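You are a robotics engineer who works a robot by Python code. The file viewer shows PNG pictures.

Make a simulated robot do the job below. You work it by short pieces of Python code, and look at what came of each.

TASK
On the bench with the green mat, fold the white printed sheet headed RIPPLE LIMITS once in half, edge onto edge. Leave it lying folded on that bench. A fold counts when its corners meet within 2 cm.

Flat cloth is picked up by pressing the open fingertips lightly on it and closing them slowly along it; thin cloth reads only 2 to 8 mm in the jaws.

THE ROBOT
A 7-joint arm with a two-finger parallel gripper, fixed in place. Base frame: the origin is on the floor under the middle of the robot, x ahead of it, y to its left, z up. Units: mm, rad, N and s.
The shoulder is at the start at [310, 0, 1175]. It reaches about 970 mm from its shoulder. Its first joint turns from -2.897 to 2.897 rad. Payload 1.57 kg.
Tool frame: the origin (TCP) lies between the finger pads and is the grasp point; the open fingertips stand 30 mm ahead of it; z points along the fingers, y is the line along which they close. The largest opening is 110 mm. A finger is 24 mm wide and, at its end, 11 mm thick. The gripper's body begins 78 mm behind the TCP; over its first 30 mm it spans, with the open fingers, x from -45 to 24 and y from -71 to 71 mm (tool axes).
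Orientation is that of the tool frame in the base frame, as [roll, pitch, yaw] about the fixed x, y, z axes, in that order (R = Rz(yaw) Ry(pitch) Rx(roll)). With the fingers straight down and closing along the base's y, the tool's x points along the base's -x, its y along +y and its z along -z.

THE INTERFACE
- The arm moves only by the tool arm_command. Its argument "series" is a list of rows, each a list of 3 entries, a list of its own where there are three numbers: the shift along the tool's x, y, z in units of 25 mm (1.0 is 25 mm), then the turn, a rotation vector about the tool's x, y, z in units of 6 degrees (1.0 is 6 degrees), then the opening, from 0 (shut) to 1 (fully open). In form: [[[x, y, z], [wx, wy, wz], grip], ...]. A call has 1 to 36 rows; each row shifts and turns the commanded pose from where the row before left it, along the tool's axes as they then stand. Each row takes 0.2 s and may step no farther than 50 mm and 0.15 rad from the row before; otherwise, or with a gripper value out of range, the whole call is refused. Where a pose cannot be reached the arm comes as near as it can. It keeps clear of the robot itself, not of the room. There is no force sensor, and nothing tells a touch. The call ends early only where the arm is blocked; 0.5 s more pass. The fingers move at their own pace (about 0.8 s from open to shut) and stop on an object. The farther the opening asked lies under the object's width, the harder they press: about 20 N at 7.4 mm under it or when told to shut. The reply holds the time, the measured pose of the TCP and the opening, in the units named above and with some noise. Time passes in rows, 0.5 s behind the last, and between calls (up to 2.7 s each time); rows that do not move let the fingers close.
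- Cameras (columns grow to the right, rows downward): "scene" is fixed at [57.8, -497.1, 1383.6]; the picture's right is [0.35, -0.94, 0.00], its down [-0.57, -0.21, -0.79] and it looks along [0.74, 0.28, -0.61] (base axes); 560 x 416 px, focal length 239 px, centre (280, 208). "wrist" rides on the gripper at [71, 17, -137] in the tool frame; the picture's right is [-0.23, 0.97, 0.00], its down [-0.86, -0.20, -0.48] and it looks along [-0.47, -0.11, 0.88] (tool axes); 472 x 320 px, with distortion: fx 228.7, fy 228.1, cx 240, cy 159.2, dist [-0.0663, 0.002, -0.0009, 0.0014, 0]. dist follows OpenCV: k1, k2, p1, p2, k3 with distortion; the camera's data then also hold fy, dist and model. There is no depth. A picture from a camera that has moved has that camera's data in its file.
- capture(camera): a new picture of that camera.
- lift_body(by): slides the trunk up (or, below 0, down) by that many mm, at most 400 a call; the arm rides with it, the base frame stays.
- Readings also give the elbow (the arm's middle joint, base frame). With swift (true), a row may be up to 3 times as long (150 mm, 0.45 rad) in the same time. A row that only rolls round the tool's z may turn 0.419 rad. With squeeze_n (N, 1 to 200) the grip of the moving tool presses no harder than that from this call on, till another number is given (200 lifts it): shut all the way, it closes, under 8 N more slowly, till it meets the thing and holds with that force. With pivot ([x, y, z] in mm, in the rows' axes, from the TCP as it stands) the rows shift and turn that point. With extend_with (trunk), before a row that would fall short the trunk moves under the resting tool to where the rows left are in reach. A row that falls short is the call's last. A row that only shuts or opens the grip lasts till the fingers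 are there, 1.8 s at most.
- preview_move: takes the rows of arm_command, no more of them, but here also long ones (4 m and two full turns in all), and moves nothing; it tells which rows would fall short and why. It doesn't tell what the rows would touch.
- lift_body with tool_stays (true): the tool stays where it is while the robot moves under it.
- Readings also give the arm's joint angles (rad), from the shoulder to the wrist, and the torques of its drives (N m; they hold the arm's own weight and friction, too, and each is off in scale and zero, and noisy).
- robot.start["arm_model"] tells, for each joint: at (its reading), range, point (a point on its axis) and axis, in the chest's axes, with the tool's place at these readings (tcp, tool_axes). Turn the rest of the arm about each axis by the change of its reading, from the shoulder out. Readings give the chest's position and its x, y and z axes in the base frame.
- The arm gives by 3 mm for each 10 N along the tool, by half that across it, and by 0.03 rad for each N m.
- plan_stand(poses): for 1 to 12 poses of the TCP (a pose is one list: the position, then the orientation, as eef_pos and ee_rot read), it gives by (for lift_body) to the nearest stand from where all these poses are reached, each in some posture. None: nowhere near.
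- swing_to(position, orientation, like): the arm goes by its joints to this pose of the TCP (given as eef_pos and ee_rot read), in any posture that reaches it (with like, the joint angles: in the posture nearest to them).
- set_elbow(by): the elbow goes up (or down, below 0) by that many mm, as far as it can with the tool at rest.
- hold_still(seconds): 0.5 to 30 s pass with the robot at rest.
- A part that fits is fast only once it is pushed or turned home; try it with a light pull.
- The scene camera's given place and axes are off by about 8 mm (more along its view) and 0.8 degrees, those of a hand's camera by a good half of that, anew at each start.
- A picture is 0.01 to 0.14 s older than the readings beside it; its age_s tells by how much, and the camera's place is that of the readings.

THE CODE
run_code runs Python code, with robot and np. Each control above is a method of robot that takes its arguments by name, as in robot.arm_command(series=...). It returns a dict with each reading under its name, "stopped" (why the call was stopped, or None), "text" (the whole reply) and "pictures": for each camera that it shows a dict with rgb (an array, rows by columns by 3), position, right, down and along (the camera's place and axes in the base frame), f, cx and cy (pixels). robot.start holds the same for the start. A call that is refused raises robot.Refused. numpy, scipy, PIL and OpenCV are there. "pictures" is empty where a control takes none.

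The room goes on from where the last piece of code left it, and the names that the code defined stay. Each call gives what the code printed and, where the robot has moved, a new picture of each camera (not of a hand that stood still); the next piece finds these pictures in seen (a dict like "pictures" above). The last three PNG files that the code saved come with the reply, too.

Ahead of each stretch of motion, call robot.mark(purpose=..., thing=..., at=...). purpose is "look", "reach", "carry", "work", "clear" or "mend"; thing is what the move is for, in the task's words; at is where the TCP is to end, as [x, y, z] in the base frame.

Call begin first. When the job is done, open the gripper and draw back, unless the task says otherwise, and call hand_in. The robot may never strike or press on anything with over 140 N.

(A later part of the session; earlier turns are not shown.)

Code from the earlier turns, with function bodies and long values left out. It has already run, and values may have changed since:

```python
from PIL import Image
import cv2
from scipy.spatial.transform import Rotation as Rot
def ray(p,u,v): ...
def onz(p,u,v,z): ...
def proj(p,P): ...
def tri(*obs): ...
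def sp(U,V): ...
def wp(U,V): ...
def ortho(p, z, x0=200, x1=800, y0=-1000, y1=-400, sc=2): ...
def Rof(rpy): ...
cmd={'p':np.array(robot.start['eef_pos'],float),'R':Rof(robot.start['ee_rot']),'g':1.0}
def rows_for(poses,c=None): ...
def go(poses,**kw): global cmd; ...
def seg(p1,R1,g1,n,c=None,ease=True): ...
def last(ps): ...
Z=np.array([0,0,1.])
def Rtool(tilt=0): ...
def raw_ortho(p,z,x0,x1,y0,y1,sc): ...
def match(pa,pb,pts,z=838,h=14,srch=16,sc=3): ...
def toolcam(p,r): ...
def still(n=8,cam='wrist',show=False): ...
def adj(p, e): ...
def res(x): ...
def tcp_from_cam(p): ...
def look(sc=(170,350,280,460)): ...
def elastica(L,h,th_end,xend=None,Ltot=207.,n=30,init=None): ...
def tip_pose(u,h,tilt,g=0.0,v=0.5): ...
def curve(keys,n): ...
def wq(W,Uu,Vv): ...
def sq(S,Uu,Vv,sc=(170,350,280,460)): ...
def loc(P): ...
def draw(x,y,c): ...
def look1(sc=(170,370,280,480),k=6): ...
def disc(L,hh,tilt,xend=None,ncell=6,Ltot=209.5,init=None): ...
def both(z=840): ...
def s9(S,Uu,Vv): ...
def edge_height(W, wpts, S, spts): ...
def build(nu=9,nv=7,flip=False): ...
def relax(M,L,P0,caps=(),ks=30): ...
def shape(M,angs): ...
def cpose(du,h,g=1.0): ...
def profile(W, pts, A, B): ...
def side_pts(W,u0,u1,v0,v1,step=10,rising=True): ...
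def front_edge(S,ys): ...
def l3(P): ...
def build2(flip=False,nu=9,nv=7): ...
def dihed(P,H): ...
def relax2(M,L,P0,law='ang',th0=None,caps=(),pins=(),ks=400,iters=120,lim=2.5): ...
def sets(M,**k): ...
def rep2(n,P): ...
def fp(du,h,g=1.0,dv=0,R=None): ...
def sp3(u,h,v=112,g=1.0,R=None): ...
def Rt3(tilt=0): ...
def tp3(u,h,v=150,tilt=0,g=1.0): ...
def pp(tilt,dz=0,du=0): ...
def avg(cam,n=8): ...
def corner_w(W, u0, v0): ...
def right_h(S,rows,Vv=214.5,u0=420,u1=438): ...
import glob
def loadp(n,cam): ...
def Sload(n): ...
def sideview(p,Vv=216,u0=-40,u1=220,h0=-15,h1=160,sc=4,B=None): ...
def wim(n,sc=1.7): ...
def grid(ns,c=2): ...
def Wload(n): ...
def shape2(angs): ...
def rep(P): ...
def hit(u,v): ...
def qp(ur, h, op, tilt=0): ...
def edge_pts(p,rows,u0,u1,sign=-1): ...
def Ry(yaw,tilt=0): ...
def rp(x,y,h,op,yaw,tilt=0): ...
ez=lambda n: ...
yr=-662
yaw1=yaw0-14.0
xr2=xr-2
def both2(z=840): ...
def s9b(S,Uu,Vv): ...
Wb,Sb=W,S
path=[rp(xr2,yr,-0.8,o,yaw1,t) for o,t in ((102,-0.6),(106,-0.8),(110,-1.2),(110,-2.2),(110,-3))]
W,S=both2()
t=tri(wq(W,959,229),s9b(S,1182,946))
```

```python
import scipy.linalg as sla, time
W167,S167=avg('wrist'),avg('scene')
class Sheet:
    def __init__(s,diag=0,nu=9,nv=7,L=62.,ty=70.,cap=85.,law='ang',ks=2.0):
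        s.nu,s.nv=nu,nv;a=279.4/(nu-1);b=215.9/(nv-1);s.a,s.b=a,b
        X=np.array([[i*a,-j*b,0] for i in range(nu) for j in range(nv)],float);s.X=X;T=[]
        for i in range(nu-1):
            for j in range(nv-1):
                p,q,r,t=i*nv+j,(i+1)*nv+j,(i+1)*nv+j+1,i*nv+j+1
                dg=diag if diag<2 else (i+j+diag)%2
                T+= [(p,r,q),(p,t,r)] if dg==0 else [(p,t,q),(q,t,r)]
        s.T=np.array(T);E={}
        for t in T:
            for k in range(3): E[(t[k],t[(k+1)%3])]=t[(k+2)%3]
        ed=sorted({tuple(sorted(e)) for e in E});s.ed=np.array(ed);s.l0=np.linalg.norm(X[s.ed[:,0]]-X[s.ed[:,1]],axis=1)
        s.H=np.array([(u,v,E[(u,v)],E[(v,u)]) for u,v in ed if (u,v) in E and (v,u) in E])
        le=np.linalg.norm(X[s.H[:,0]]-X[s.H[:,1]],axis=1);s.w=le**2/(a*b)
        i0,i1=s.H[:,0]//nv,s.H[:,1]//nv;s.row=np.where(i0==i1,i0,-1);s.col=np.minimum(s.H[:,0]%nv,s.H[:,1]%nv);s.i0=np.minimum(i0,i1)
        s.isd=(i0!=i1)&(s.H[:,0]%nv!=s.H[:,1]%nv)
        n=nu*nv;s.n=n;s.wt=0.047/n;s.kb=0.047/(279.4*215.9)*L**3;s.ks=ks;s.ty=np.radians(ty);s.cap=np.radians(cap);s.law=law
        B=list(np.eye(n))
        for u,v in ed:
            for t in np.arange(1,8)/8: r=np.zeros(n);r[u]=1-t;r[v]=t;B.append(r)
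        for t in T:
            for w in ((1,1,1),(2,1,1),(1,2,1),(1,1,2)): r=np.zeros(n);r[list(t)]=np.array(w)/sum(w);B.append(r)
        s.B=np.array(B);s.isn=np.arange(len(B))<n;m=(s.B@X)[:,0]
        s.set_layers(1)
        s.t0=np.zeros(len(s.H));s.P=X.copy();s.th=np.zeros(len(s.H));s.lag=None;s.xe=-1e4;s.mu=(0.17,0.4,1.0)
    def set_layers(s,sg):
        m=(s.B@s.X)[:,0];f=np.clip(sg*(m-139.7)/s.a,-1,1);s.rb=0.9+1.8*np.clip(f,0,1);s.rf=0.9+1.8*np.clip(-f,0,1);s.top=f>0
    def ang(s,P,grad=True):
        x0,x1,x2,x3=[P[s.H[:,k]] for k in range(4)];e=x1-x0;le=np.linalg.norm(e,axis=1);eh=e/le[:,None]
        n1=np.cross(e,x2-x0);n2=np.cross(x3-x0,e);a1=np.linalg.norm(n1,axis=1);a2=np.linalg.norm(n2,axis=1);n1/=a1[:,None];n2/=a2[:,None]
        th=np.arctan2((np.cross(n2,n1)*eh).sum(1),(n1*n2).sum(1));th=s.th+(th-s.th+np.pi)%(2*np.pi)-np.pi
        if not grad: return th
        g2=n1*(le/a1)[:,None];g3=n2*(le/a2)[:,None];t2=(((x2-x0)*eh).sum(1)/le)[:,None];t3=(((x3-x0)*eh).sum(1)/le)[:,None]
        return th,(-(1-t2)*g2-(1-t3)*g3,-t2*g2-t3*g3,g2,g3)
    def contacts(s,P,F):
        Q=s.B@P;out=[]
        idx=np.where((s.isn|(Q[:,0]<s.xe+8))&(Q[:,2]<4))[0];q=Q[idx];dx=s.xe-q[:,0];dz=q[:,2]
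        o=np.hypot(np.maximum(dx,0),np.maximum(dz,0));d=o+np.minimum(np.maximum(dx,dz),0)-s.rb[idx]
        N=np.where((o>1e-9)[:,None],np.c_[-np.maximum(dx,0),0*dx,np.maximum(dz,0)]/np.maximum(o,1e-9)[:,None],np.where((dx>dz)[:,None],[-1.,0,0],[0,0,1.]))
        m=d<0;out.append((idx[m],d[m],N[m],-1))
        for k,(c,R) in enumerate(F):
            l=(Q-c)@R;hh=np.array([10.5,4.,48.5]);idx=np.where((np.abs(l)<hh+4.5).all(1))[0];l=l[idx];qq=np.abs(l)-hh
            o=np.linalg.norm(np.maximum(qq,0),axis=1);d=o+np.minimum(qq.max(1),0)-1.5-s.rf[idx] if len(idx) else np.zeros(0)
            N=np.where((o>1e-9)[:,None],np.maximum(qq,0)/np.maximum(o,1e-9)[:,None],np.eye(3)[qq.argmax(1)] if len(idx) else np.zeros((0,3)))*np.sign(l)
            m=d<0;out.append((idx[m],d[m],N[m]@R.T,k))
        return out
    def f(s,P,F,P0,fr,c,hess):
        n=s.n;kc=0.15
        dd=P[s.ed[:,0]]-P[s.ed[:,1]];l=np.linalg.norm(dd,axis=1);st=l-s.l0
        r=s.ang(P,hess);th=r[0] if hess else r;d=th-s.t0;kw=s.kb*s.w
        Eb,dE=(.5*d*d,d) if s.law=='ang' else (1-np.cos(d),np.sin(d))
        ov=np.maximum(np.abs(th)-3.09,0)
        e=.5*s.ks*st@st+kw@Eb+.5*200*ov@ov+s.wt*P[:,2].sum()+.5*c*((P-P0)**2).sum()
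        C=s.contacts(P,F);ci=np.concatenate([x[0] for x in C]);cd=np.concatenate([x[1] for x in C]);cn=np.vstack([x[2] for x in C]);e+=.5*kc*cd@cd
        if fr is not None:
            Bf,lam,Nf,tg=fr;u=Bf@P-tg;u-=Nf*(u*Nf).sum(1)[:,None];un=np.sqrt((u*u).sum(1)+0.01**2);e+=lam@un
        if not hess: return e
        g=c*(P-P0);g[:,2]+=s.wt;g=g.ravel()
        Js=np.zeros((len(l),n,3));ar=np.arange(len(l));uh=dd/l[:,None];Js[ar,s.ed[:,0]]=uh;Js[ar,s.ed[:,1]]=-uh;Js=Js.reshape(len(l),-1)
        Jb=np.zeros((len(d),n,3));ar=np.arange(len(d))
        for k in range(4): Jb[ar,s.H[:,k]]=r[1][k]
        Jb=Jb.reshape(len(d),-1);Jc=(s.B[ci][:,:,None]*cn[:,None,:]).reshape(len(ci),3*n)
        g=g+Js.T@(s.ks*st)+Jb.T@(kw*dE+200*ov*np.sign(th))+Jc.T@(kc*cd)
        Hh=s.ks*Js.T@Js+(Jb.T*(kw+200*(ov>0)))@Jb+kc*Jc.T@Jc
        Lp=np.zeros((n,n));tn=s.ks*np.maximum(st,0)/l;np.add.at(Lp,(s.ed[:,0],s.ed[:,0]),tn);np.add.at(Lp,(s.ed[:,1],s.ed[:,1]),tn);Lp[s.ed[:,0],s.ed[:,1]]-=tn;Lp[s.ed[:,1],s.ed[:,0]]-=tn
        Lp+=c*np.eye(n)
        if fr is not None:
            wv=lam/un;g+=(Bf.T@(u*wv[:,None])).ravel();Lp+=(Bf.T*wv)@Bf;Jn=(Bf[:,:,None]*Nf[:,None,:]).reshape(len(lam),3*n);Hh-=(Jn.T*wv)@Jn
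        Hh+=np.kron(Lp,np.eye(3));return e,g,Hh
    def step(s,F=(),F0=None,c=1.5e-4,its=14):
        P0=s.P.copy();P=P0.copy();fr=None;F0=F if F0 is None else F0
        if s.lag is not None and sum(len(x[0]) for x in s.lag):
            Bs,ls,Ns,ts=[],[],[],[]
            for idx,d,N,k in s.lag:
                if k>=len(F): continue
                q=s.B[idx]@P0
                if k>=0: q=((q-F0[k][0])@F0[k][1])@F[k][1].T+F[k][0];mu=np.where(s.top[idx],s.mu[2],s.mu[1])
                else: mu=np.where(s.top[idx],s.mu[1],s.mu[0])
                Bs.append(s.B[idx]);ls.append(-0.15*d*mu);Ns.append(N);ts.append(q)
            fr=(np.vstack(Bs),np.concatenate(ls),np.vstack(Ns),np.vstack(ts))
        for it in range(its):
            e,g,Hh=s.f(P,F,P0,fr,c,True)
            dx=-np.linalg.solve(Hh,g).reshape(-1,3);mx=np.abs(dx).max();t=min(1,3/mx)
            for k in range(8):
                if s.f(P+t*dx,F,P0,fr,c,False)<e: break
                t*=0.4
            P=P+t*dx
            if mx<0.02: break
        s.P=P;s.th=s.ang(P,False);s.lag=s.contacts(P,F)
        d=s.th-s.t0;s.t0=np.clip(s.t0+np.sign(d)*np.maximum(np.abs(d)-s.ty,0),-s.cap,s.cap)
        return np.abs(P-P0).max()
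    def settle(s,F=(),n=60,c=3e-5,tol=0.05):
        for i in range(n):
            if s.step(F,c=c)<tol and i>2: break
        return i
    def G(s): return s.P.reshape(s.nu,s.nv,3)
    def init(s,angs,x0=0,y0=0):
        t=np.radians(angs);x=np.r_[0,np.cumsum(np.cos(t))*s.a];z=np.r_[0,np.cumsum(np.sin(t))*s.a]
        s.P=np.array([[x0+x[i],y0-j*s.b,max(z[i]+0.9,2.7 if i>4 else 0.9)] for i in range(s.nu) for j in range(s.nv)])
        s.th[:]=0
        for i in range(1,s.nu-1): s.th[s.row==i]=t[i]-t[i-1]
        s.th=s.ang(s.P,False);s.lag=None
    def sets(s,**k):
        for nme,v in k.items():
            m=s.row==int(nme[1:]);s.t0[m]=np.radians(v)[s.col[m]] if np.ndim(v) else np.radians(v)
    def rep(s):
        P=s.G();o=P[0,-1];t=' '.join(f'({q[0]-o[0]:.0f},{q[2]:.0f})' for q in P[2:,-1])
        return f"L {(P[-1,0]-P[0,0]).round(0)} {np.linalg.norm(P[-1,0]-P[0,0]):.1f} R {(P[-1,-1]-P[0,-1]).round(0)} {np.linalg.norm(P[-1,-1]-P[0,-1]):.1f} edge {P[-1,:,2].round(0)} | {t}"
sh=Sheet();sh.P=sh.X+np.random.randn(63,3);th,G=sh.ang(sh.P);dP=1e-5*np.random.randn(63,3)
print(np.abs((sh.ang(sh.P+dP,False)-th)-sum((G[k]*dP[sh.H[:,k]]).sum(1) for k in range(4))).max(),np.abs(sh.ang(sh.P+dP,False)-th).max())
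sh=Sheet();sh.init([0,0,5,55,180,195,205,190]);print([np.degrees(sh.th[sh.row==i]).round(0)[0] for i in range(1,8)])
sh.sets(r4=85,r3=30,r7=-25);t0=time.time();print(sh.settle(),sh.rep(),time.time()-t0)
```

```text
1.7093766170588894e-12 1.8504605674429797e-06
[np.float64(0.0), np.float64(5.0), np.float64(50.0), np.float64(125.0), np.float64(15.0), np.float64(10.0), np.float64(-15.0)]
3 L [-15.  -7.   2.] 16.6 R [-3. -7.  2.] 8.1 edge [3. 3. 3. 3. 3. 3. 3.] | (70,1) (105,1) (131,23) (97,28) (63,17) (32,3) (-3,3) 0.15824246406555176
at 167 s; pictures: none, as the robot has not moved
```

```python
from scipy.optimize import least_squares
def free_state(diag,law,L_,r3,r5,r6,r7l,r7m,r7r,r4=85,mu=True):
    sh=Sheet(diag,L=L_,law=law);sh.init([0,0,5,52,178,190,203,185]);sh.mu=(0.17,0.02,1)
    sh.sets(r3=r3,r4=r4,r5=r5,r6=r6,r7=np.interp(np.arange(6),[0,2.5,5],[r7l,r7m,r7r]))
    sh.settle(n=25,c=1e-5,tol=0.03);return sh
def resA(sh):
    P=sh.G();o=P[0,-1];ol=P[0,0]
    r=[P[4,-1,0]-o[0]-124,P[4,-1,2]-32,P[5,-1,2]-34,P[6,-1,2]-29,P[7,-1,2]-17,P[8,-1,2]-17,P[8,-1,0]-o[0]+8.5,P[8,3,2]-16,P[8,0,2]-2.7,P[8,0,0]-ol[0]+5.5,0.7*(P[8,-1,1]-o[1]-1.5)]
    return np.array(r)
fits={}
t0=time.time()
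for diag in (0,1,2):
  for law in ('ang',):
    def fun(v): return np.r_[resA(free_state(diag,law,*v)),0.05*v[2],0.05*v[3],0.02*(v[4]+25),0.03*(v[5]+27),0.03*(v[6]+27),0.03*(v[1]-10)]
    o=least_squares(fun,[68,30,0.1,0.1,-10,-27,-27],x_scale=[3,8,8,8,8,8,8],diff_step=None,jac=lambda v:np.array([(fun(v+np.eye(7)[i]*(0.7 if i==0 else 2))-fun(v))/(0.7 if i==0 else 2) for i in range(7)]).T,max_nfev=5)
    sh=free_state(diag,law,*o.x);fits[diag,law]=o.x;print(diag,law,o.x.round(1),round(o.cost,1),sh.rep(),round(time.time()-t0))
```

```text
0 ang [ 55.2  52.6  24.3  22.4 -74.7 -39.   41.7] 220.1 L [-9. -4.  2.] 10.1 R [-7. -4.  2.] 8.1 edge [3. 5. 5. 3. 3. 3. 3.] | (70,1) (105,1) (126,29) (92,37) (58,27) (26,13) (-7,3) 8
1 ang [  56.3   30.6    2.5   13.    -7.3 -125.2  -64.6] 164.8 L [1. 7. 5.] 8.6 R [-8.  8. 12.] 15.8 edge [ 6.  9. 13. 15. 15. 14. 12.] | (70,1) (105,2) (121,33) (87,34) (53,25) (26,3) (-8,12) 17
2 ang [ 74.1  35.8   3.6  14.7 -32.5 -21.2  10.6] 196.7 L [-8. -0.  2.] 7.8 R [-8. -0.  2.] 8.7 edge [3. 3. 3. 3. 3. 3. 3.] | (70,1) (105,1) (125,29) (91,35) (56,30) (24,16) (-8,3) 24
at 167 s; pictures: none, as the robot has not moved
```

```python
t0=time.time()
for diag in (0,1,2):
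  for L_ in (72,78,84,90):
    sh=Sheet(diag,L=L_);sh.init([0,0,5,52,178,190,203,185]);sh.mu=(0.17,0.02,1)
    sh.sets(r3=38,r4=85,r6=10,r7=[0,-15,-27,-27,-27,-27]);n=sh.settle(n=80,c=1e-5,tol=0.01)
    print(diag,L_,n,sh.rep(),np.degrees([sh.th[sh.row==i].mean() for i in range(2,8)]).round(0))
print(time.time()-t0)
```

```text
0 72 12 L [-20.  -9.   2.] 22.2 R [-4. -9.  2.] 10.3 edge [3. 3. 3. 3. 3. 3. 3.] | (70,1) (105,1) (129,26) (94,32) (60,24) (31,6) (-4,3) [  1.  57. 115.  14.  13. -21.]
0 78 9 L [-21. -10.   2.] 22.9 R [ -5. -10.   2.] 10.9 edge [3. 3. 3. 3. 3. 3. 3.] | (70,1) (105,1) (128,27) (93,33) (59,26) (30,7) (-5,3) [  2.  57. 113.  14.  15. -20.]
0 84 8 L [-21. -10.   2.] 23.2 R [ -6. -10.   4.] 12.0 edge [3. 3. 3. 4. 4. 5. 5.] | (70,1) (105,1) (127,28) (93,34) (58,28) (29,9) (-6,5) [  3.  56. 111.  14.  15. -19.]
0 90 6 L [-20. -10.   2.] 22.7 R [ -7. -10.   9.] 15.0 edge [ 3.  3.  4.  6.  8.  9. 10.] | (70,1) (105,1) (127,28) (93,36) (58,31) (27,14) (-7,10) [  4.  56. 109.  13.  16. -19.]
1 72 10 L [-5.  9.  2.] 10.4 R [-18.   9.   2.] 19.9 edge [3. 3. 3. 3. 3. 3. 3.] | (70,1) (105,3) (115,36) (81,31) (47,20) (17,3) (-18,3) [  1.  56. 115.  14.  13. -21.]
1 78 9 L [-5.  9.  2.] 10.9 R [-18.   9.   2.] 20.7 edge [3. 3. 3. 3. 3. 3. 3.] | (70,1) (105,5) (114,38) (79,33) (46,22) (16,4) (-18,3) [  2.  56. 113.  14.  15. -20.]
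1 84 6 L [-6.  9.  2.] 11.5 R [-19.   9.   2.] 21.4 edge [3. 3. 3. 3. 3. 3. 3.] | (70,1) (104,7) (113,41) (78,36) (45,25) (16,6) (-19,3) [  3.  56. 111.  14.  15. -19.]
1 90 8 L [-7. 10.  5.] 12.9 R [-19.  10.   2.] 21.4 edge [6. 6. 6. 5. 4. 3. 3.] | (70,1) (104,8) (112,42) (78,37) (45,27) (16,7) (-19,3) [  4.  56. 109.  14.  16. -19.]
2 72 5 L [-12.   0.   2.] 12.2 R [-11.   0.   2.] 11.0 edge [3. 3. 3. 3. 3. 3. 3.] | (70,1) (105,1) (123,31) (88,32) (54,23) (24,5) (-11,3) [ -0.  59. 118.  15.  15. -21.]
2 78 4 L [-12.   0.   2.] 11.9 R [-11.   0.   2.] 10.9 edge [3. 3. 3. 3. 3. 3. 3.] | (70,1) (105,1) (122,31) (88,33) (54,25) (24,6) (-11,3) [  0.  59. 116.  15.  16. -19.]
2 84 7 L [-12.   0.   2.] 11.9 R [-11.   0.   2.] 11.2 edge [3. 3. 3. 3. 3. 3. 3.] | (70,1) (105,2) (122,32) (87,34) (53,27) (24,8) (-11,3) [  1.  59. 115.  15.  17. -18.]
2 90 7 L [-13.   0.   2.] 13.0 R [-12.   0.   2.] 12.4 edge [3. 3. 4. 4. 4. 3. 3.] | (70,1) (105,4) (120,35) (85,36) (51,28) (22,9) (-12,3) [  4.  59. 113.  15.  17. -18.]
2.8678908348083496
at 167 s; pictures: none, as the robot has not moved
```

```python
def dline(sh,k):
    # diagonal hinges on the line i-j=k (rear left to front right on the top layer)
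    a,b=sh.H[:,0],sh.H[:,1];return sh.isd&(a//sh.nv-a%sh.nv==k)&(b//sh.nv-b%sh.nv==k)&(sh.i0>=5)
def mk(v,law='ang',r4=85):
    L_,r3,r5,r6,c7,d4,d6=v
    sh=Sheet(2,L=L_,law=law);sh.init([0,0,5,52,178,187,200,180]);sh.mu=(0.17,0.02,1)
    sh.sets(r3=r3,r4=r4,r5=r5,r6=r6,r7=np.array([.6,.8,1,1,1,1])*c7);sh.t0[dline(sh,4)]=np.radians(d4);sh.t0[dline(sh,6)]=np.radians(d6)
    sh.settle(n=40,c=5e-6,tol=0.005);return sh
def fun(v): return np.r_[resA(mk(v)),0.03*v[2],0.03*v[3],0.03*(v[4]+27),0.03*v[5],0.03*v[6]]
t0=time.time();dv=np.array([.7,2,2,2,2,2,2.])
def jac(v): f0=fun(v);return np.array([(fun(v+np.eye(7)[i]*dv[i])-f0)/dv[i] for i in range(7)]).T
o=least_squares(fun,[98,36,0.1,10,-27,10,10],jac=jac,x_scale=dv,max_nfev=10)
vfit=o.x;sh=mk(vfit);print(vfit.round(1),round(o.cost,1),sh.rep(),resA(sh).round(1),round(time.time()-t0))
```

```text
[ 88.   30.4  10.2   5.4 -31.5 -17.   74.2] 10.3 L [-6. -1.  2.] 6.3 R [-10.   2.  17.] 19.7 edge [ 3.  3. 15. 16. 13. 15. 18.] | (70,1) (105,2) (125,30) (91,36) (57,29) (25,16) (-10,18) [ 1.4 -1.6  2.1  0.4 -1.5  0.6 -1.8 -0.3  0.4 -0.4  0.2] 30
at 167 s; pictures: none, as the robot has not moved
```

```python
import copy
def fingers(p,R,g):
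    M=R.as_matrix();p=np.array(p)-[0,0,840];o=g*55+5.5
    return [(p+M@[0,sg*o,-20.],M) for sg in (1,-1)]
def run(sh,poses,p0=None,sub=2,c=1.5e-4,cb=None):
    prev=p0 or poses[0];Fp=fingers(*prev)
    for q in poses:
        w=(prev[1].inv()*q[1]).as_rotvec()
        d=max(np.linalg.norm(q[0]-prev[0])+70*np.linalg.norm(w)+55*abs(q[2]-prev[2]),0.1);n=max(1,int(np.ceil(d/1.0)))
        for i in range(1,n+1):
            t=i/n;F=fingers(prev[0]+(q[0]-prev[0])*t,prev[1]*Rot.from_rotvec(w*t),prev[2]+(q[2]-prev[2])*t)
            sh.step(F,Fp,c=c/n**0*0.3);Fp=F
        prev=q
        if cb: cb(sh,q)
    return Fp
def overlay(sh,Sx,box=(280,400,295,455),k=5,F=()):
    im=cv2.resize(Sx['rgb'][box[0]:box[1],box[2]:box[3]],None,fx=k,fy=k,interpolation=cv2.INTER_CUBIC).copy()
    uv=(proj(Sx,sh.P+[0,0,840])-[box[2],box[0]]+.5)*k
    for u,v in sh.ed:
        if u//7!=v//7 and u%7!=v%7: continue
        cv2.line(im,tuple(uv[u].astype(int).tolist()),tuple(uv[v].astype(int).tolist()),(255,0,0) if max(u,v)//7>4 else (0,0,255),1,cv2.LINE_AA)
    return im
sc=sorted(glob.glob('pics/*_scene.png'));print([f[5:8] for f in sc][-70:])
def pressed(v,ty=70,law='ang',x0=304):
    sh=mk(v,law);sh.ty=np.radians(ty);sh.mu=(0.17,0.3,1.0);sh.P+=[x0,-484,0];sh.lag=None
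    arc=[(104.5,40),(106,32.5),(109,27),(112.5,22),(115.5,17),(118,12.5),(119.7,8.5),(120.7,5),(121,3.2),(121,2.6)]
    ps=[rp(x0+u+1,-662,h,98,1.4) for u,h in arc];F=run(sh,ps);sh.settle(F,n=10);return sh,ps[-1]
t0=time.time();v0=[95,34,5,8,-28,8,15];print(mk(v0).rep())
sh,pl=pressed(v0);print(sh.rep(),time.time()-t0)
```

```text
['233', '243', '244', '245', '246', '247', '248', '249', '250', '251', '254', '255', '264', '265', '266', '267', '268', '269', '270', '271', '274', '275', '284', '285', '286', '287', '288', '289', '290', '291', '306', '307', '310', '311', '320', '321', '322', '323', '324', '325', '326', '327', '329', '332', '333', '336', '337', '340', '341', '344', '345', '354', '355', '356', '357', '358', '359', '360', '361', '364', '365', '367', '376', '377', '378', '379', '380', '381', '382', '383']
L [-10.  -1.  18.] 21.0 R [-11.  -0.  35.] 36.6 edge [19. 21. 26. 28. 32. 34. 36.] | (70,1) (105,2) (126,30) (92,40) (57,40) (24,31) (-11,36)
L [ 6.  1. 15.] 16.1 R [0. 2. 2.] 2.6 edge [16. 11. 10.  5.  3.  2.  3.] | (70,3) (105,1) (140,1) (105,3) (70,5) (35,3) (0,3) 3.1781961917877197
at 167 s; pictures: none, as the robot has not moved
```

```python
v0=[91,34,5,8,-28,8,22];print(mk(v0).rep())
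def bend_replay(v,ty=70,law='ang',show=None):
    sh,pl=pressed(v,ty,law,x0=302);sh.xe=338.;sh.lag=None;ims=[]
    H_=2.5;a=rp(424,-662,H_,98,1.4);run(sh,[a],pl)
    ps=[rp(424,-662,H_,98,1.4,t) for t in np.linspace(0,12.2,9)];F=run(sh,ps);sh.settle(F,n=10);print(' bent',sh.rep());ims.append(overlay(sh,Sb))
    ps=[rp(424,-662,H_,98,1.4,t) for t in np.linspace(12.2,0,9)];F=run(sh,ps);sh.settle(F,n=10);print(' back',sh.rep());ims.append(overlay(sh,Sload('355')))
    ps=[rp(424,-662,H_,o,1.4,t) for o,t in ((98,0),(102,0),(106,-0.3),(110,-.7),(110,-1.5),(110,-2.2))];F=run(sh,ps);sh.settle(F,n=20);print(' free',sh.rep());ims.append(overlay(sh,S167))
    if show: Image.fromarray(np.hstack(ims)).save(show)
    return sh,ps[-1]
t0=time.time();shb,plb=bend_replay(v0,show='a.png');print(time.time()-t0)
print([np.degrees(shb.t0[shb.row==i]).round(0) for i in (1,5,6,7)],np.degrees(shb.t0[dline(shb,4)]).round(0))
```

```text
L [-9. -1.  2.] 9.3 R [-12.  -0.  20.] 23.0 edge [ 3.  4. 11. 13. 17. 18. 21.] | (70,1) (105,3) (124,32) (90,38) (55,34) (23,20) (-12,21)
 bent L [7. 1. 3.] 7.6 R [-4.  0.  3.] 4.8 edge [-15. -16. -15. -20. -24. -29. -31.] | (46,11) (80,2) (115,1) (80,5) (46,9) (12,0) (-4,-31)
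 back L [16. -2.  9.] 18.2 R [ 9.  1. -1.] 9.4 edge [ 4. 10. 13. 10.  6. -3. -6.] | (69,5) (104,1) (139,0) (104,3) (74,20) (43,4) (9,-6)
 free L [ 9.  0. 23.] 25.0 R [-0.  2.  1.] 2.6 edge [20. 22. 22. 16. 14.  6.  3.] | (70,6) (104,1) (139,1) (104,3) (69,5) (35,2) (-0,3)
7.890725135803223
[array([0., 0., 0., 0., 0., 0.]), array([5., 5., 5., 5., 5., 5.]), array([8., 8., 8., 8., 8., 8.]), array([-17., -22., -28., -28., -28., -21.])] [8. 8. 8.]
at 167 s; pictures: none, as the robot has not moved
```

```python
def pressed(v,ty=70,law='ang',x0=304,mu=(0.17,0.3,1.0),ks=2.0):
    sh=mk(v,law);sh.ty=np.radians(ty);sh.mu=mu;sh.ks=ks;sh.P+=[x0,-484,0];sh.lag=None
    arc=[(104.5,40),(106,32.5),(109,27),(112.5,22),(115.5,17),(118,12.5),(119.7,8.5),(120.7,5),(121,3.2),(121,2.6)]
    ps=[rp(x0+u+1,-662,h,98,1.4) for u,h in arc];F=run(sh,ps);sh.settle(F,n=10);return sh,ps[-1]
def bend_replay(v,show=None,x0=302,**k):
    sh,pl=pressed(v,x0=x0,**k);sh.P[:,0]+=x0-sh.G()[0,-1,0];sh.xe=338.;sh.lag=None;ims=[]
    H_=2.5;a=rp(424,-662,H_,98,1.4);sh.settle(fingers(*a),n=4)
    ps=[rp(424,-662,H_,98,1.4,t) for t in np.linspace(0,12.2,9)];F=run(sh,ps);sh.settle(F,n=10);print(' bent',sh.rep());ims.append(overlay(sh,Sb))
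    ps=[rp(424,-662,H_,98,1.4,t) for t in np.linspace(12.2,0,9)];F=run(sh,ps);sh.settle(F,n=10);print(' back',sh.rep());ims.append(overlay(sh,Sload('355')))
    ps=[rp(424,-662,H_,o,1.4,t) for o,t in ((98,0),(102,0),(106,-0.3),(110,-.7),(110,-1.5),(110,-2.2))];F=run(sh,ps);sh.settle(F,n=20);print(' free',sh.rep());ims.append(overlay(sh,S167))
    if show: Image.fromarray(np.hstack(ims)).save(show)
    print('  sets',[np.degrees(sh.t0[sh.row==i]).round(0).tolist() for i in (1,6,7)],np.degrees(sh.t0[dline(sh,4)]).round(0))
    return sh,ps[-1]
t0=time.time()
for k,nm in ((dict(mu=(0.17,1.0,2.0)),'a.png'),(dict(mu=(0.17,0.6,2.0),ty=45,law='sin'),'b.png'),(dict(mu=(0.17,0.2,2.0),ty=35,x0=299),'d.png')):
    print(k);bend_replay(v0,show=nm,**k)
print(time.time()-t0)
```

```text
{'mu': (0.17, 1.0, 2.0)}
 bent L [ 8.  0. -2.] 8.1 R [-4. -0.  2.] 4.1 edge [-21. -21. -19. -23. -26. -30. -32.] | (46,10) (79,1) (114,1) (80,5) (45,8) (11,0) (-4,-32)
 back L [15.  0.  6.] 15.7 R [-8.  0.  6.] 10.1 edge [ 3.  8. 12.  8.  4. -5. -6.] | (57,21) (86,2) (121,0) (87,3) (56,20) (23,10) (-8,-6)
 free L [ 5. -2. 25.] 25.8 R [-0. -0.  6.] 5.9 edge [22. 23. 23. 17. 14.  6.  4.] | (70,5) (104,1) (139,1) (104,3) (69,3) (35,3) (-0,4)
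  sets [[0.0, 0.0, 0.0, 0.0, 0.0, 0.0], [8.0, 8.0, 8.0, 8.0, 8.0, 8.0], [-17.0, -22.0, -28.0, -28.0, -28.0, -17.0]] [8. 8. 8.]
{'mu': (0.17, 0.6, 2.0), 'ty': 45, 'law': 'sin'}
 bent L [4. 1. 3.] 5.0 R [-3.  1.  1.] 3.0 edge [-17. -19. -19. -23. -27. -31. -32.] | (46,12) (79,1) (114,1) (79,5) (44,9) (10,1) (-3,-32)
 back L [16.  0. -8.] 18.1 R [-5.  1.  3.] 5.7 edge [-7. -1.  4.  2. -0. -6. -6.] | (59,24) (86,2) (121,1) (86,3) (57,22) (23,15) (-5,-6)
 free L [11.  1. 21.] 24.0 R [-0.  3. -3.] 4.3 edge [18. 20. 21. 16. 11.  4. -3.] | (69,7) (104,1) (139,1) (104,3) (69,4) (34,2) (-0,-3)
  sets [[0.0, 0.0, 0.0, 0.0, 0.0, -1.0], [8.0, 8.0, 8.0, 8.0, 8.0, 8.0], [-17.0, -22.0, -28.0, -8.0, -8.0, 10.0]] [8. 8. 8.]
{'mu': (0.17, 0.2, 2.0), 'ty': 35, 'x0': 299}
 bent L [ 9.  1. -5.] 10.4 R [-3. -0. -1.] 3.5 edge [-24. -25. -24. -28. -31. -34. -35.] | (42,16) (74,1) (109,1) (74,6) (39,10) (6,-2) (-3,-35)
 back L [24.  0. -0.] 23.7 R [15.  4. -6.] 16.6 edge [ -7.  -1.   3.  -0.  -4. -11. -15.] | (68,8) (102,1) (137,0) (102,6) (71,20) (37,12) (15,-15)
 free L [13.  1. 22.] 25.3 R [-0.  4.  1.] 4.2 edge [16. 18. 19. 14. 10.  2. -6.] | (68,8) (102,1) (137,1) (103,3) (68,6) (33,5) (-0,-6)
  sets [[0.0, 0.0, 0.0, -5.0, -5.0, -5.0], [8.0, 8.0, 8.0, 8.0, 8.0, 8.0], [-17.0, -16.0, -16.0, 7.0, 7.0, 20.0]] [8. 8. 8.]
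35.205066204071045
at 167 s; pictures: none, as the robot has not moved
```

```python
xr3=492
n=13;path=[]
for i,t in enumerate(ez(n)):
    x=xr2+(xr3-xr2)*t;op=[110,106,102][min(i,2)]
    tl=-3 if x<462 else -3*(xr3-x)/(xr3-462)
    path.append(rp(x,yr,-0.1+0.5*(tl+3)/-3,op,yaw1,tl))
for p,R,g in path: print((p+R.apply([0,g*55,30])).round(1),(p+R.apply([0,-g*55,30])).round(1))
robot.mark(purpose="carry",thing="folded RIPPLE LIMITS sheet, back onto the bench",at=[float(x) for x in path[-1][0]])
r=go(path)
W,S=both()
```

```text
[ 316.  -664.7  845.7] [ 425.8 -662.   839.9]
[ 323.6 -664.6  845.4] [ 429.4 -662.   839.9]
[ 332.4 -664.5  845.2] [ 434.3 -662.   839.9]
[ 338.3 -664.5  845.2] [ 440.2 -662.   839.9]
[ 345.  -664.5  845.2] [ 446.9 -662.   839.9]
[ 352.2 -664.5  845.2] [ 454.1 -662.   839.9]
[ 359.6 -664.5  845.2] [ 461.4 -662.   839.9]
[ 366.7 -664.5  844. ] [ 468.6 -662.   839.8]
[ 373.4 -664.5  842.6] [ 475.3 -662.   839.7]
[ 379.3 -664.5  841.5] [ 481.2 -662.   839.6]
[ 384.1 -664.5  840.6] [ 486.1 -662.   839.5]
[ 387.8 -664.5  839.8] [ 489.7 -662.   839.4]
[ 390.  -664.5  839.4] [ 492.  -662.   839.4]
clock: 170.3
eef_pos: [438.7, -662.8, 871.4]
ee_rot: [-3.141, 0.0, -1.55]
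opening: 102.6
joint angles: [0.942, 1.564, 1.735, 0.939, 1.478, 1.435, -0.326]
joint torques: [1.17, 22.74, -6.7, -1.92, -0.01, 0.03, -0.02]
elbow: [505.8, -332.1, 1155.4]
joints allow a turn about the tool's z of: [3.316, -2.618]
trunk travel left (down, up): [-342.0, 268.0]
chest position: [309.7, -0.4, 1166.4]
chest axes: [[1.0, 0.0, -0.0004], [0.0, 1.0, 0.001], [0.0004, -0.001, 1.0]]
stopped None cmd [ 441.  -663.3  869.4] err [-2.3  0.5  2. ] rot err [ 0.     -0.0006 -0.004 ]
at 171 s; pictures: scene, wrist, w1.png, s1.png, os.png
```

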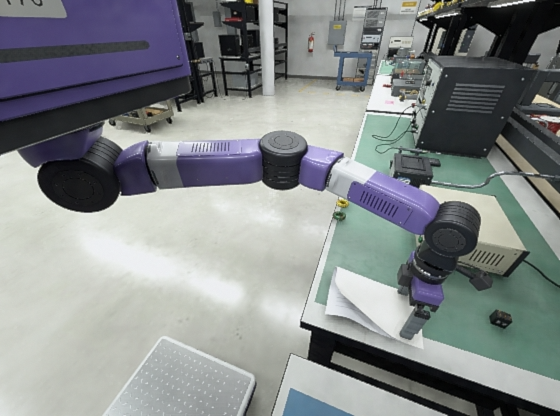

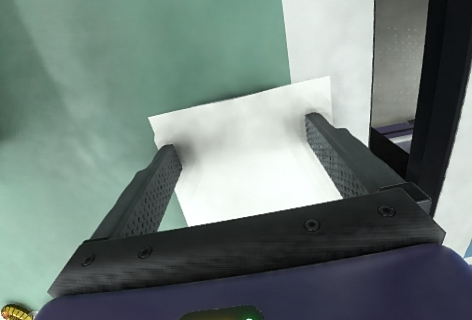

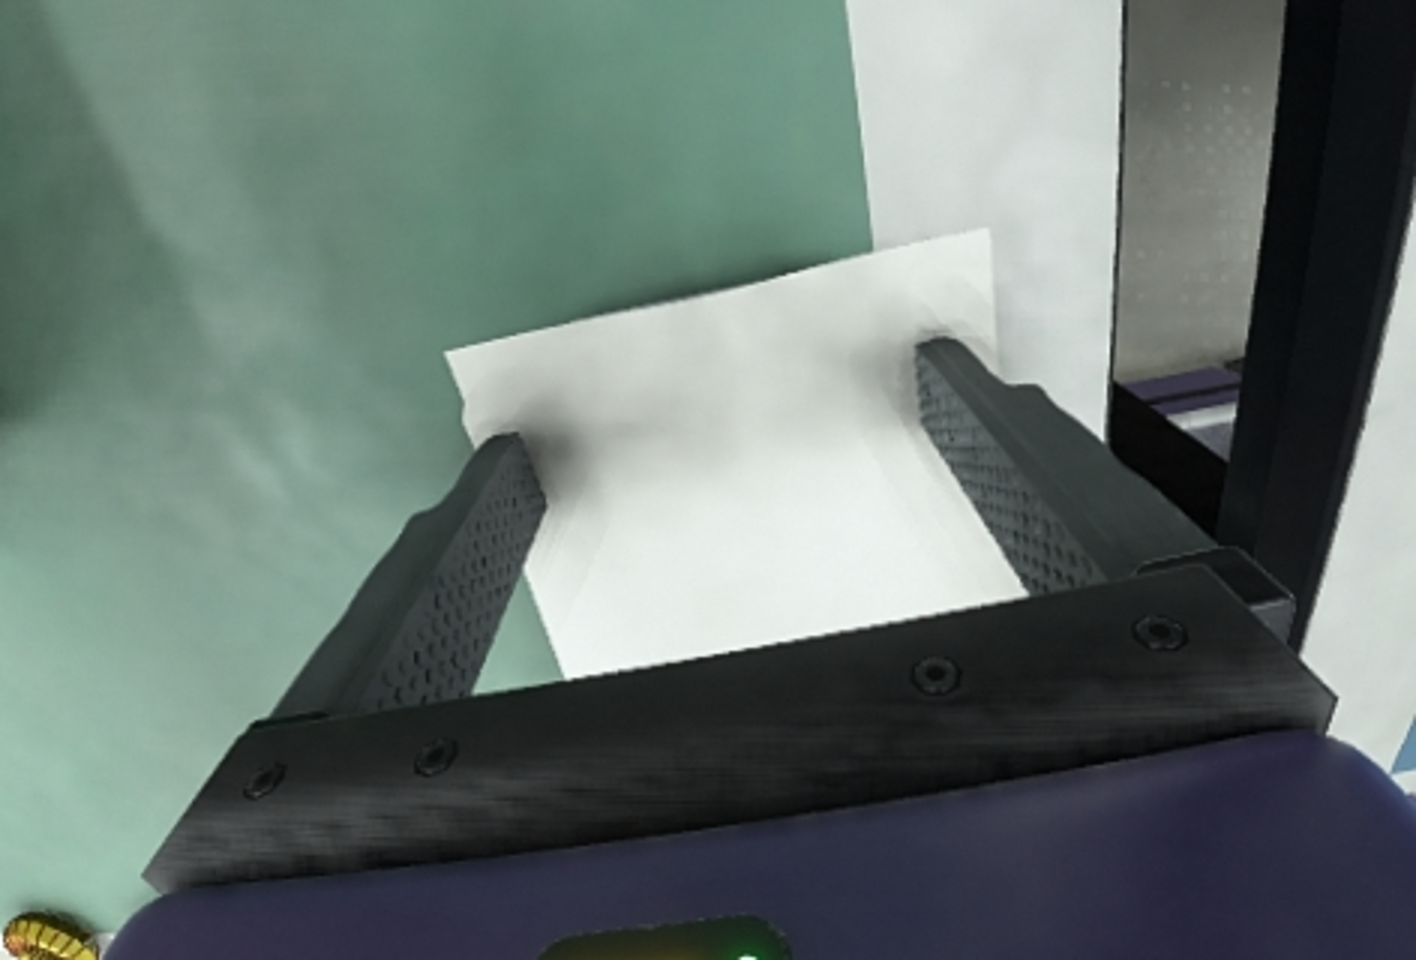

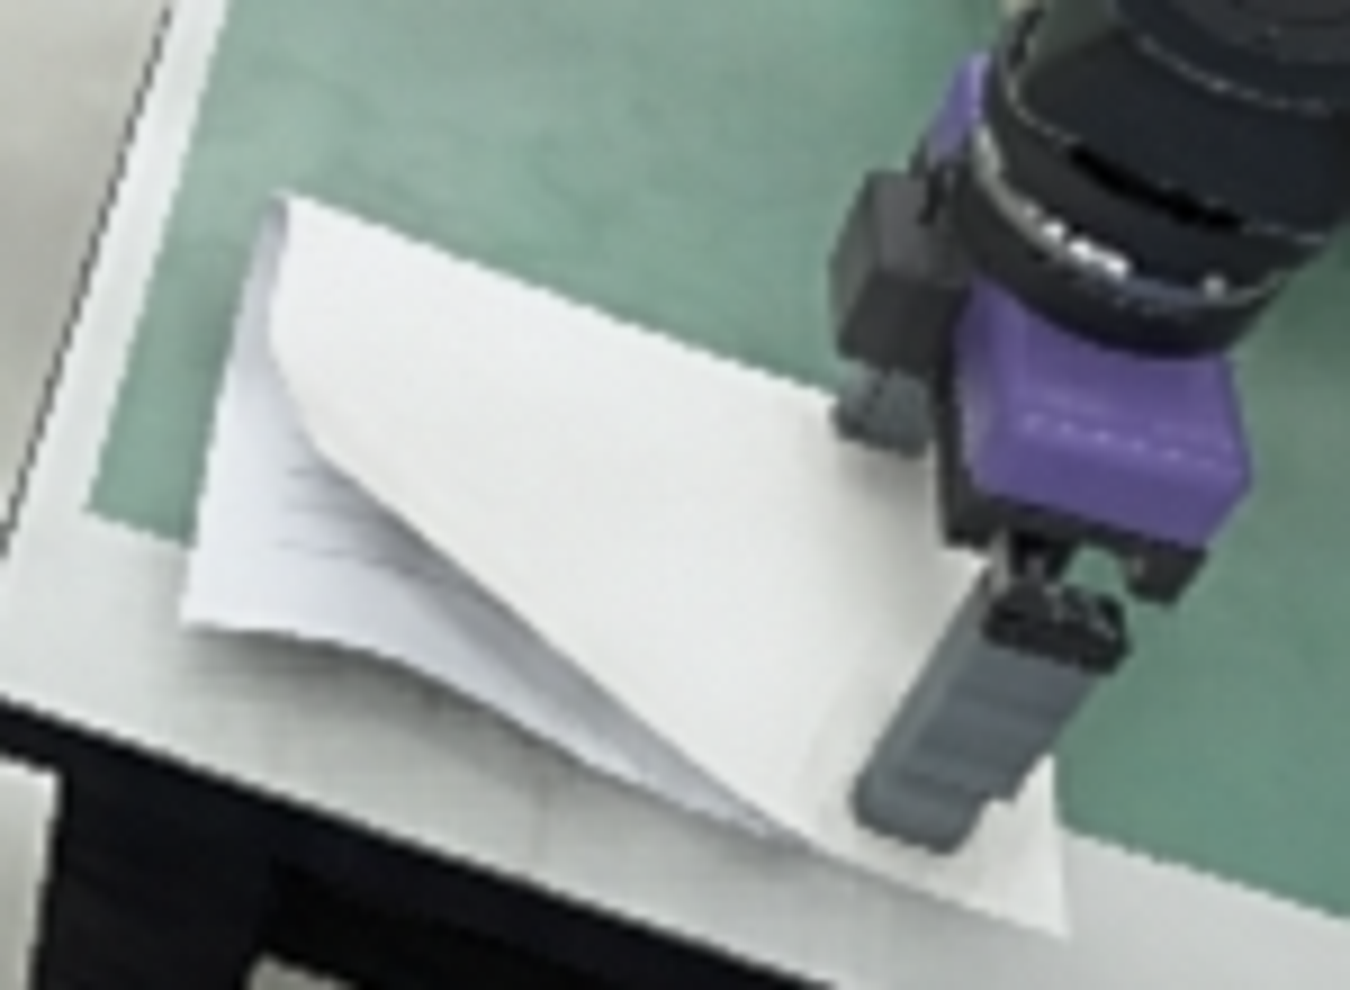

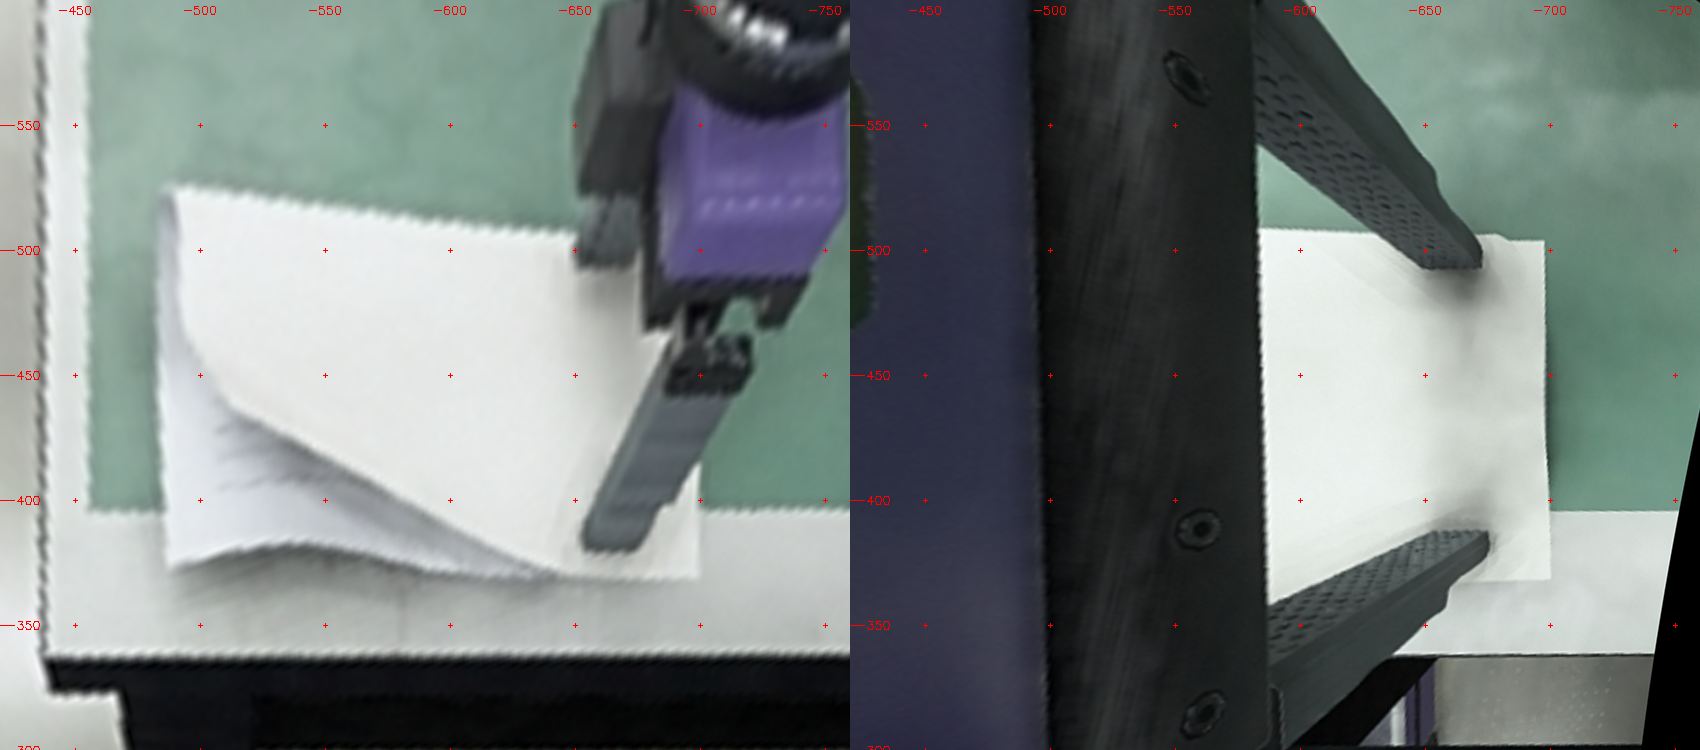

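```python
opn=102;pt=np.array([0,opn/2+9,30]);pv=cmd['p']+cmd['R'].apply(pt);print(pv)
pv[0]-=1.0;dz0=pv[2]-840.1;pv[2]=840.1
def fp(tilt,dz=0,du=0,op=None):
    op=op or opn;R=Ry(yaw1,tilt);return (pv+Z*dz+np.array([du,0,0])-R.apply([0,op/2+9,30]),R,op/110)
path=[fp(23*t,dz0*max(0,1-(i+1)/3)) for i,t in enumerate(ez(11))]
robot.mark(purpose="clear",thing="crease of the RIPPLE LIMITS sheet",at=[float(x) for x in path[-1][0]])
r=go(path)
W,S=both()
```

```text
[ 381.03418357 -664.75455686  839.4       ]
clock: 173.3
eef_pos: [422.5, -663.9, 892.5]
ee_rot: [-2.749, -0.001, -1.548]
opening: 102.2
joint angles: [1.093, 1.658, 1.904, 1.016, 1.658, 1.541, -0.56]
joint torques: [2.57, 23.77, -6.21, -3.61, 0.28, 0.41, -0.06]
elbow: [454.3, -353.5, 1188.6]
joints allow a turn about the tool's z of: [3.491, -2.443]
trunk travel left (down, up): [-342.0, 268.0]
chest position: [309.6, -0.4, 1166.4]
chest axes: [[1.0, 0.0, -0.0003], [0.0, 1.0, 0.001], [0.0003, -0.001, 1.0]]
stopped None cmd [ 423.5 -663.7  891.2] err [-1.  -0.2  1.3] rot err [-0.0012  0.0088 -0.002 ]
at 173 s; pictures: scene, wrist, w1.png, s1.png, os.png
```

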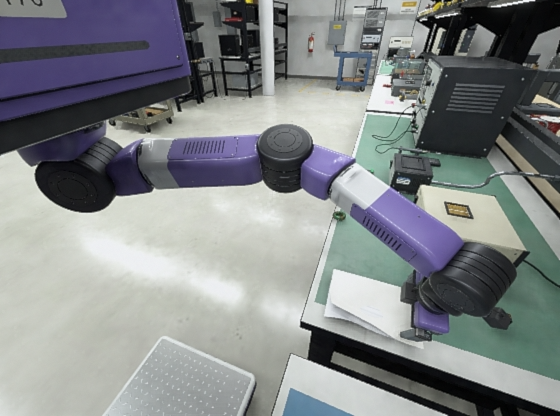

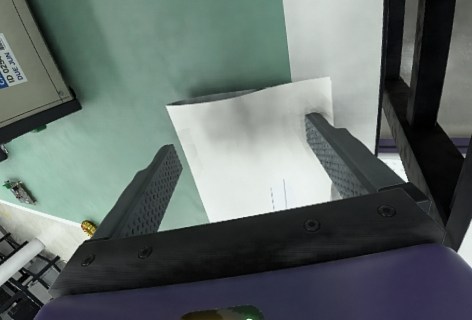

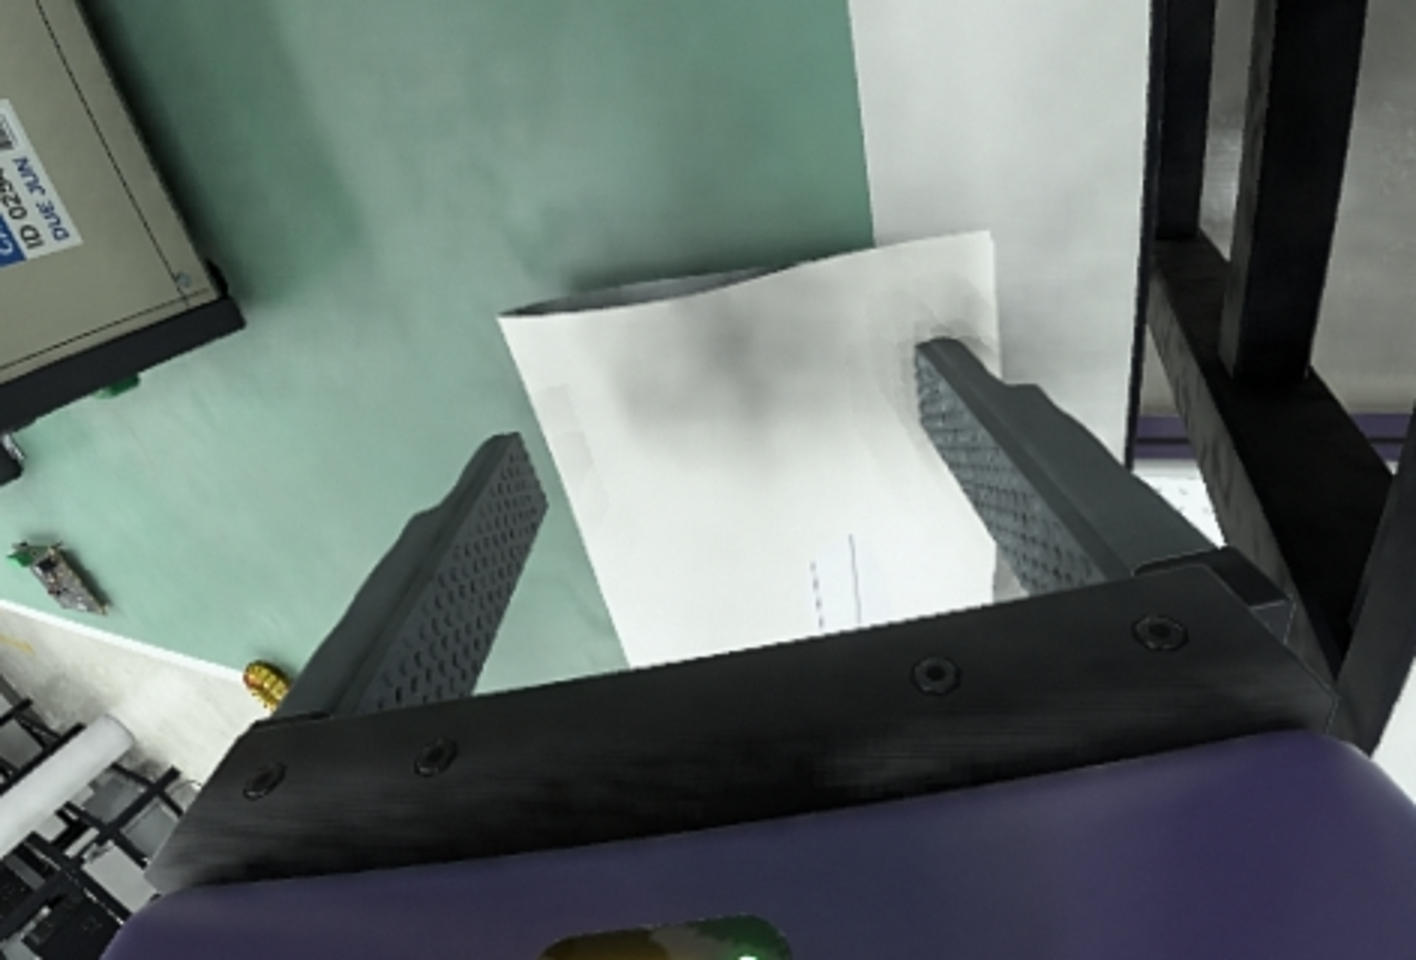

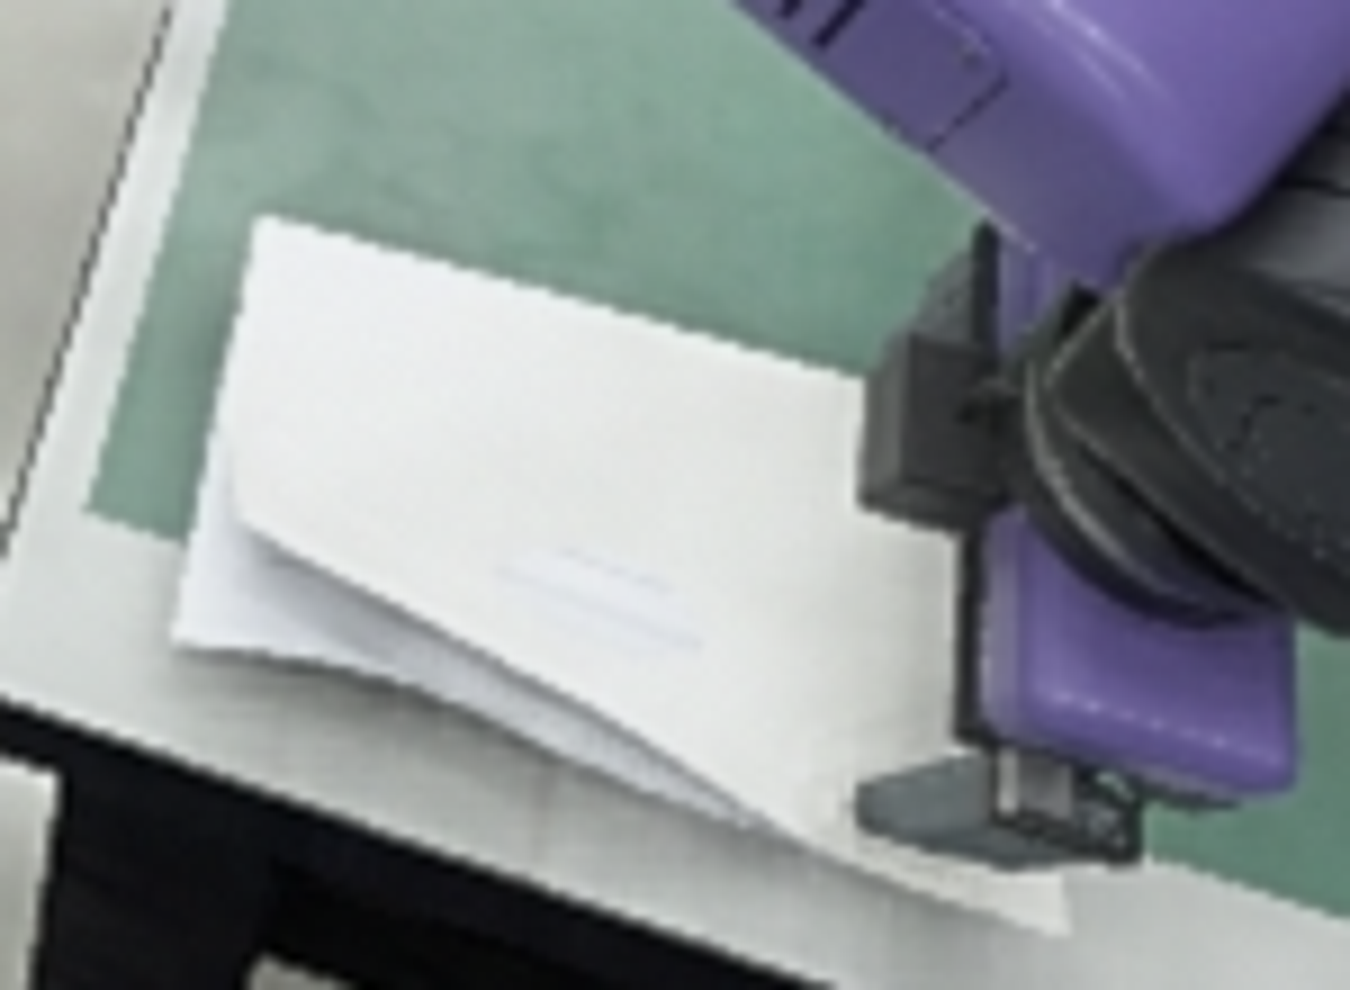

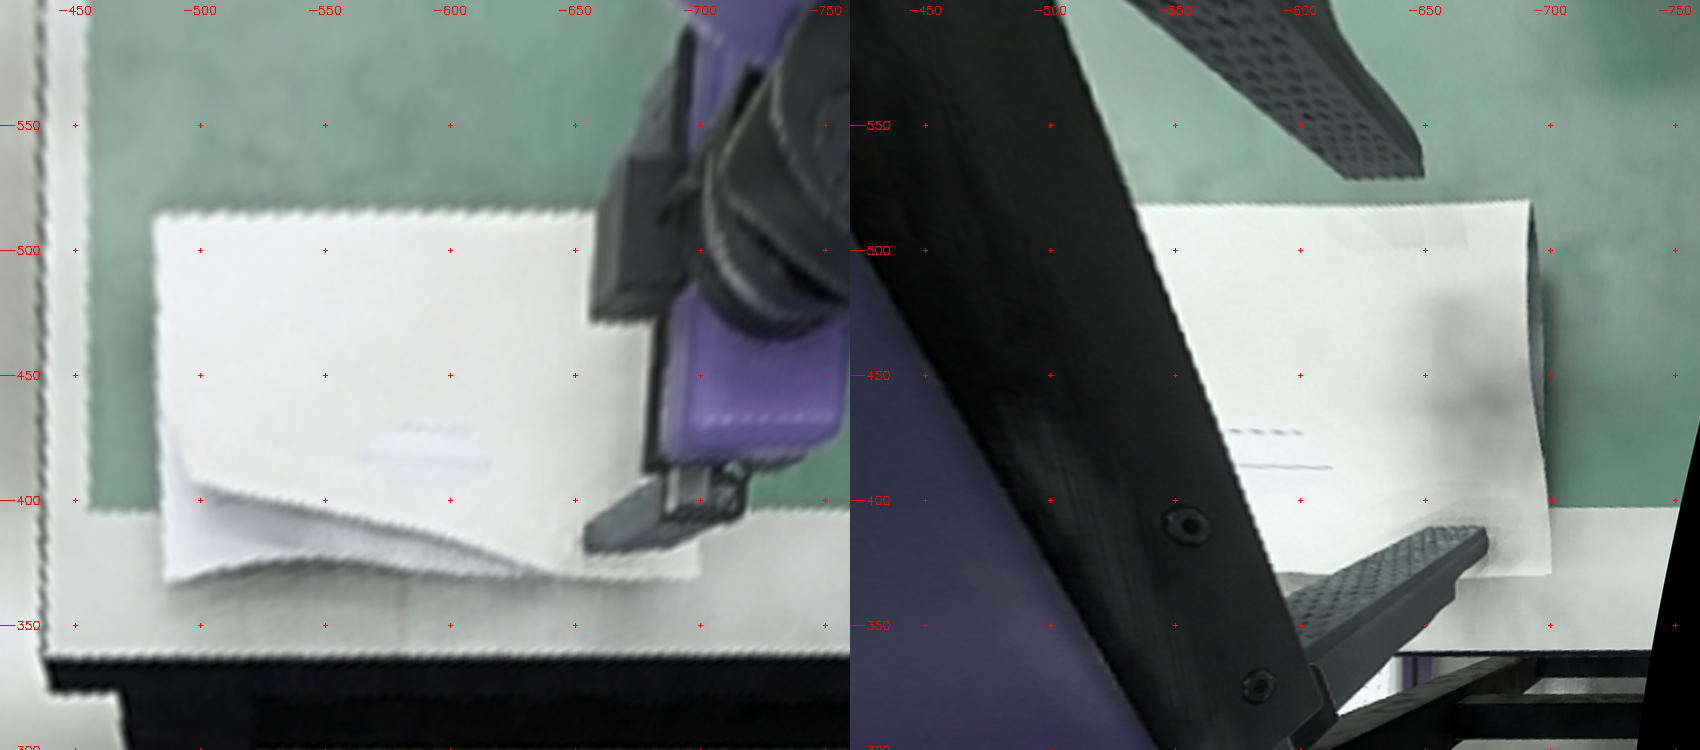

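```python
W173,S173=avg('wrist'),avg('scene')
dzs=[1.2,2.2,3.2,4.4,5.8,7.5,9.5,12,14.5,17,20,23,26,29,32,34]
path=[fp(23,d) for d in dzs]
robot.mark(purpose="clear",thing="folded RIPPLE LIMITS sheet",at=[float(x) for x in path[-1][0]])
r=go(path)
W,S=both()
```

```text
clock: 176.9
eef_pos: [424.6, -662.5, 926.4]
ee_rot: [-2.743, 0.001, -1.547]
opening: 102.3
joint angles: [1.084, 1.705, 1.883, 1.031, 1.634, 1.581, -0.55]
joint torques: [2.48, 24.82, -7.57, -3.82, 0.32, 0.42, 0.02]
elbow: [455.7, -353.7, 1206.6]
joints allow a turn about the tool's z of: [3.491, -2.443]
trunk travel left (down, up): [-342.0, 268.0]
chest position: [309.6, -0.6, 1166.4]
chest axes: [[1.0, 0.0, -0.0004], [0.0, 1.0, 0.0011], [0.0004, -0.0011, 1.0]]
stopped None cmd [ 423.5 -663.7  925.2] err [1.1 1.2 1.2] rot err [ 0.0009  0.0029 -0.001 ]
at 177 s; pictures: scene, wrist, w1.png, s1.png, os.png
```

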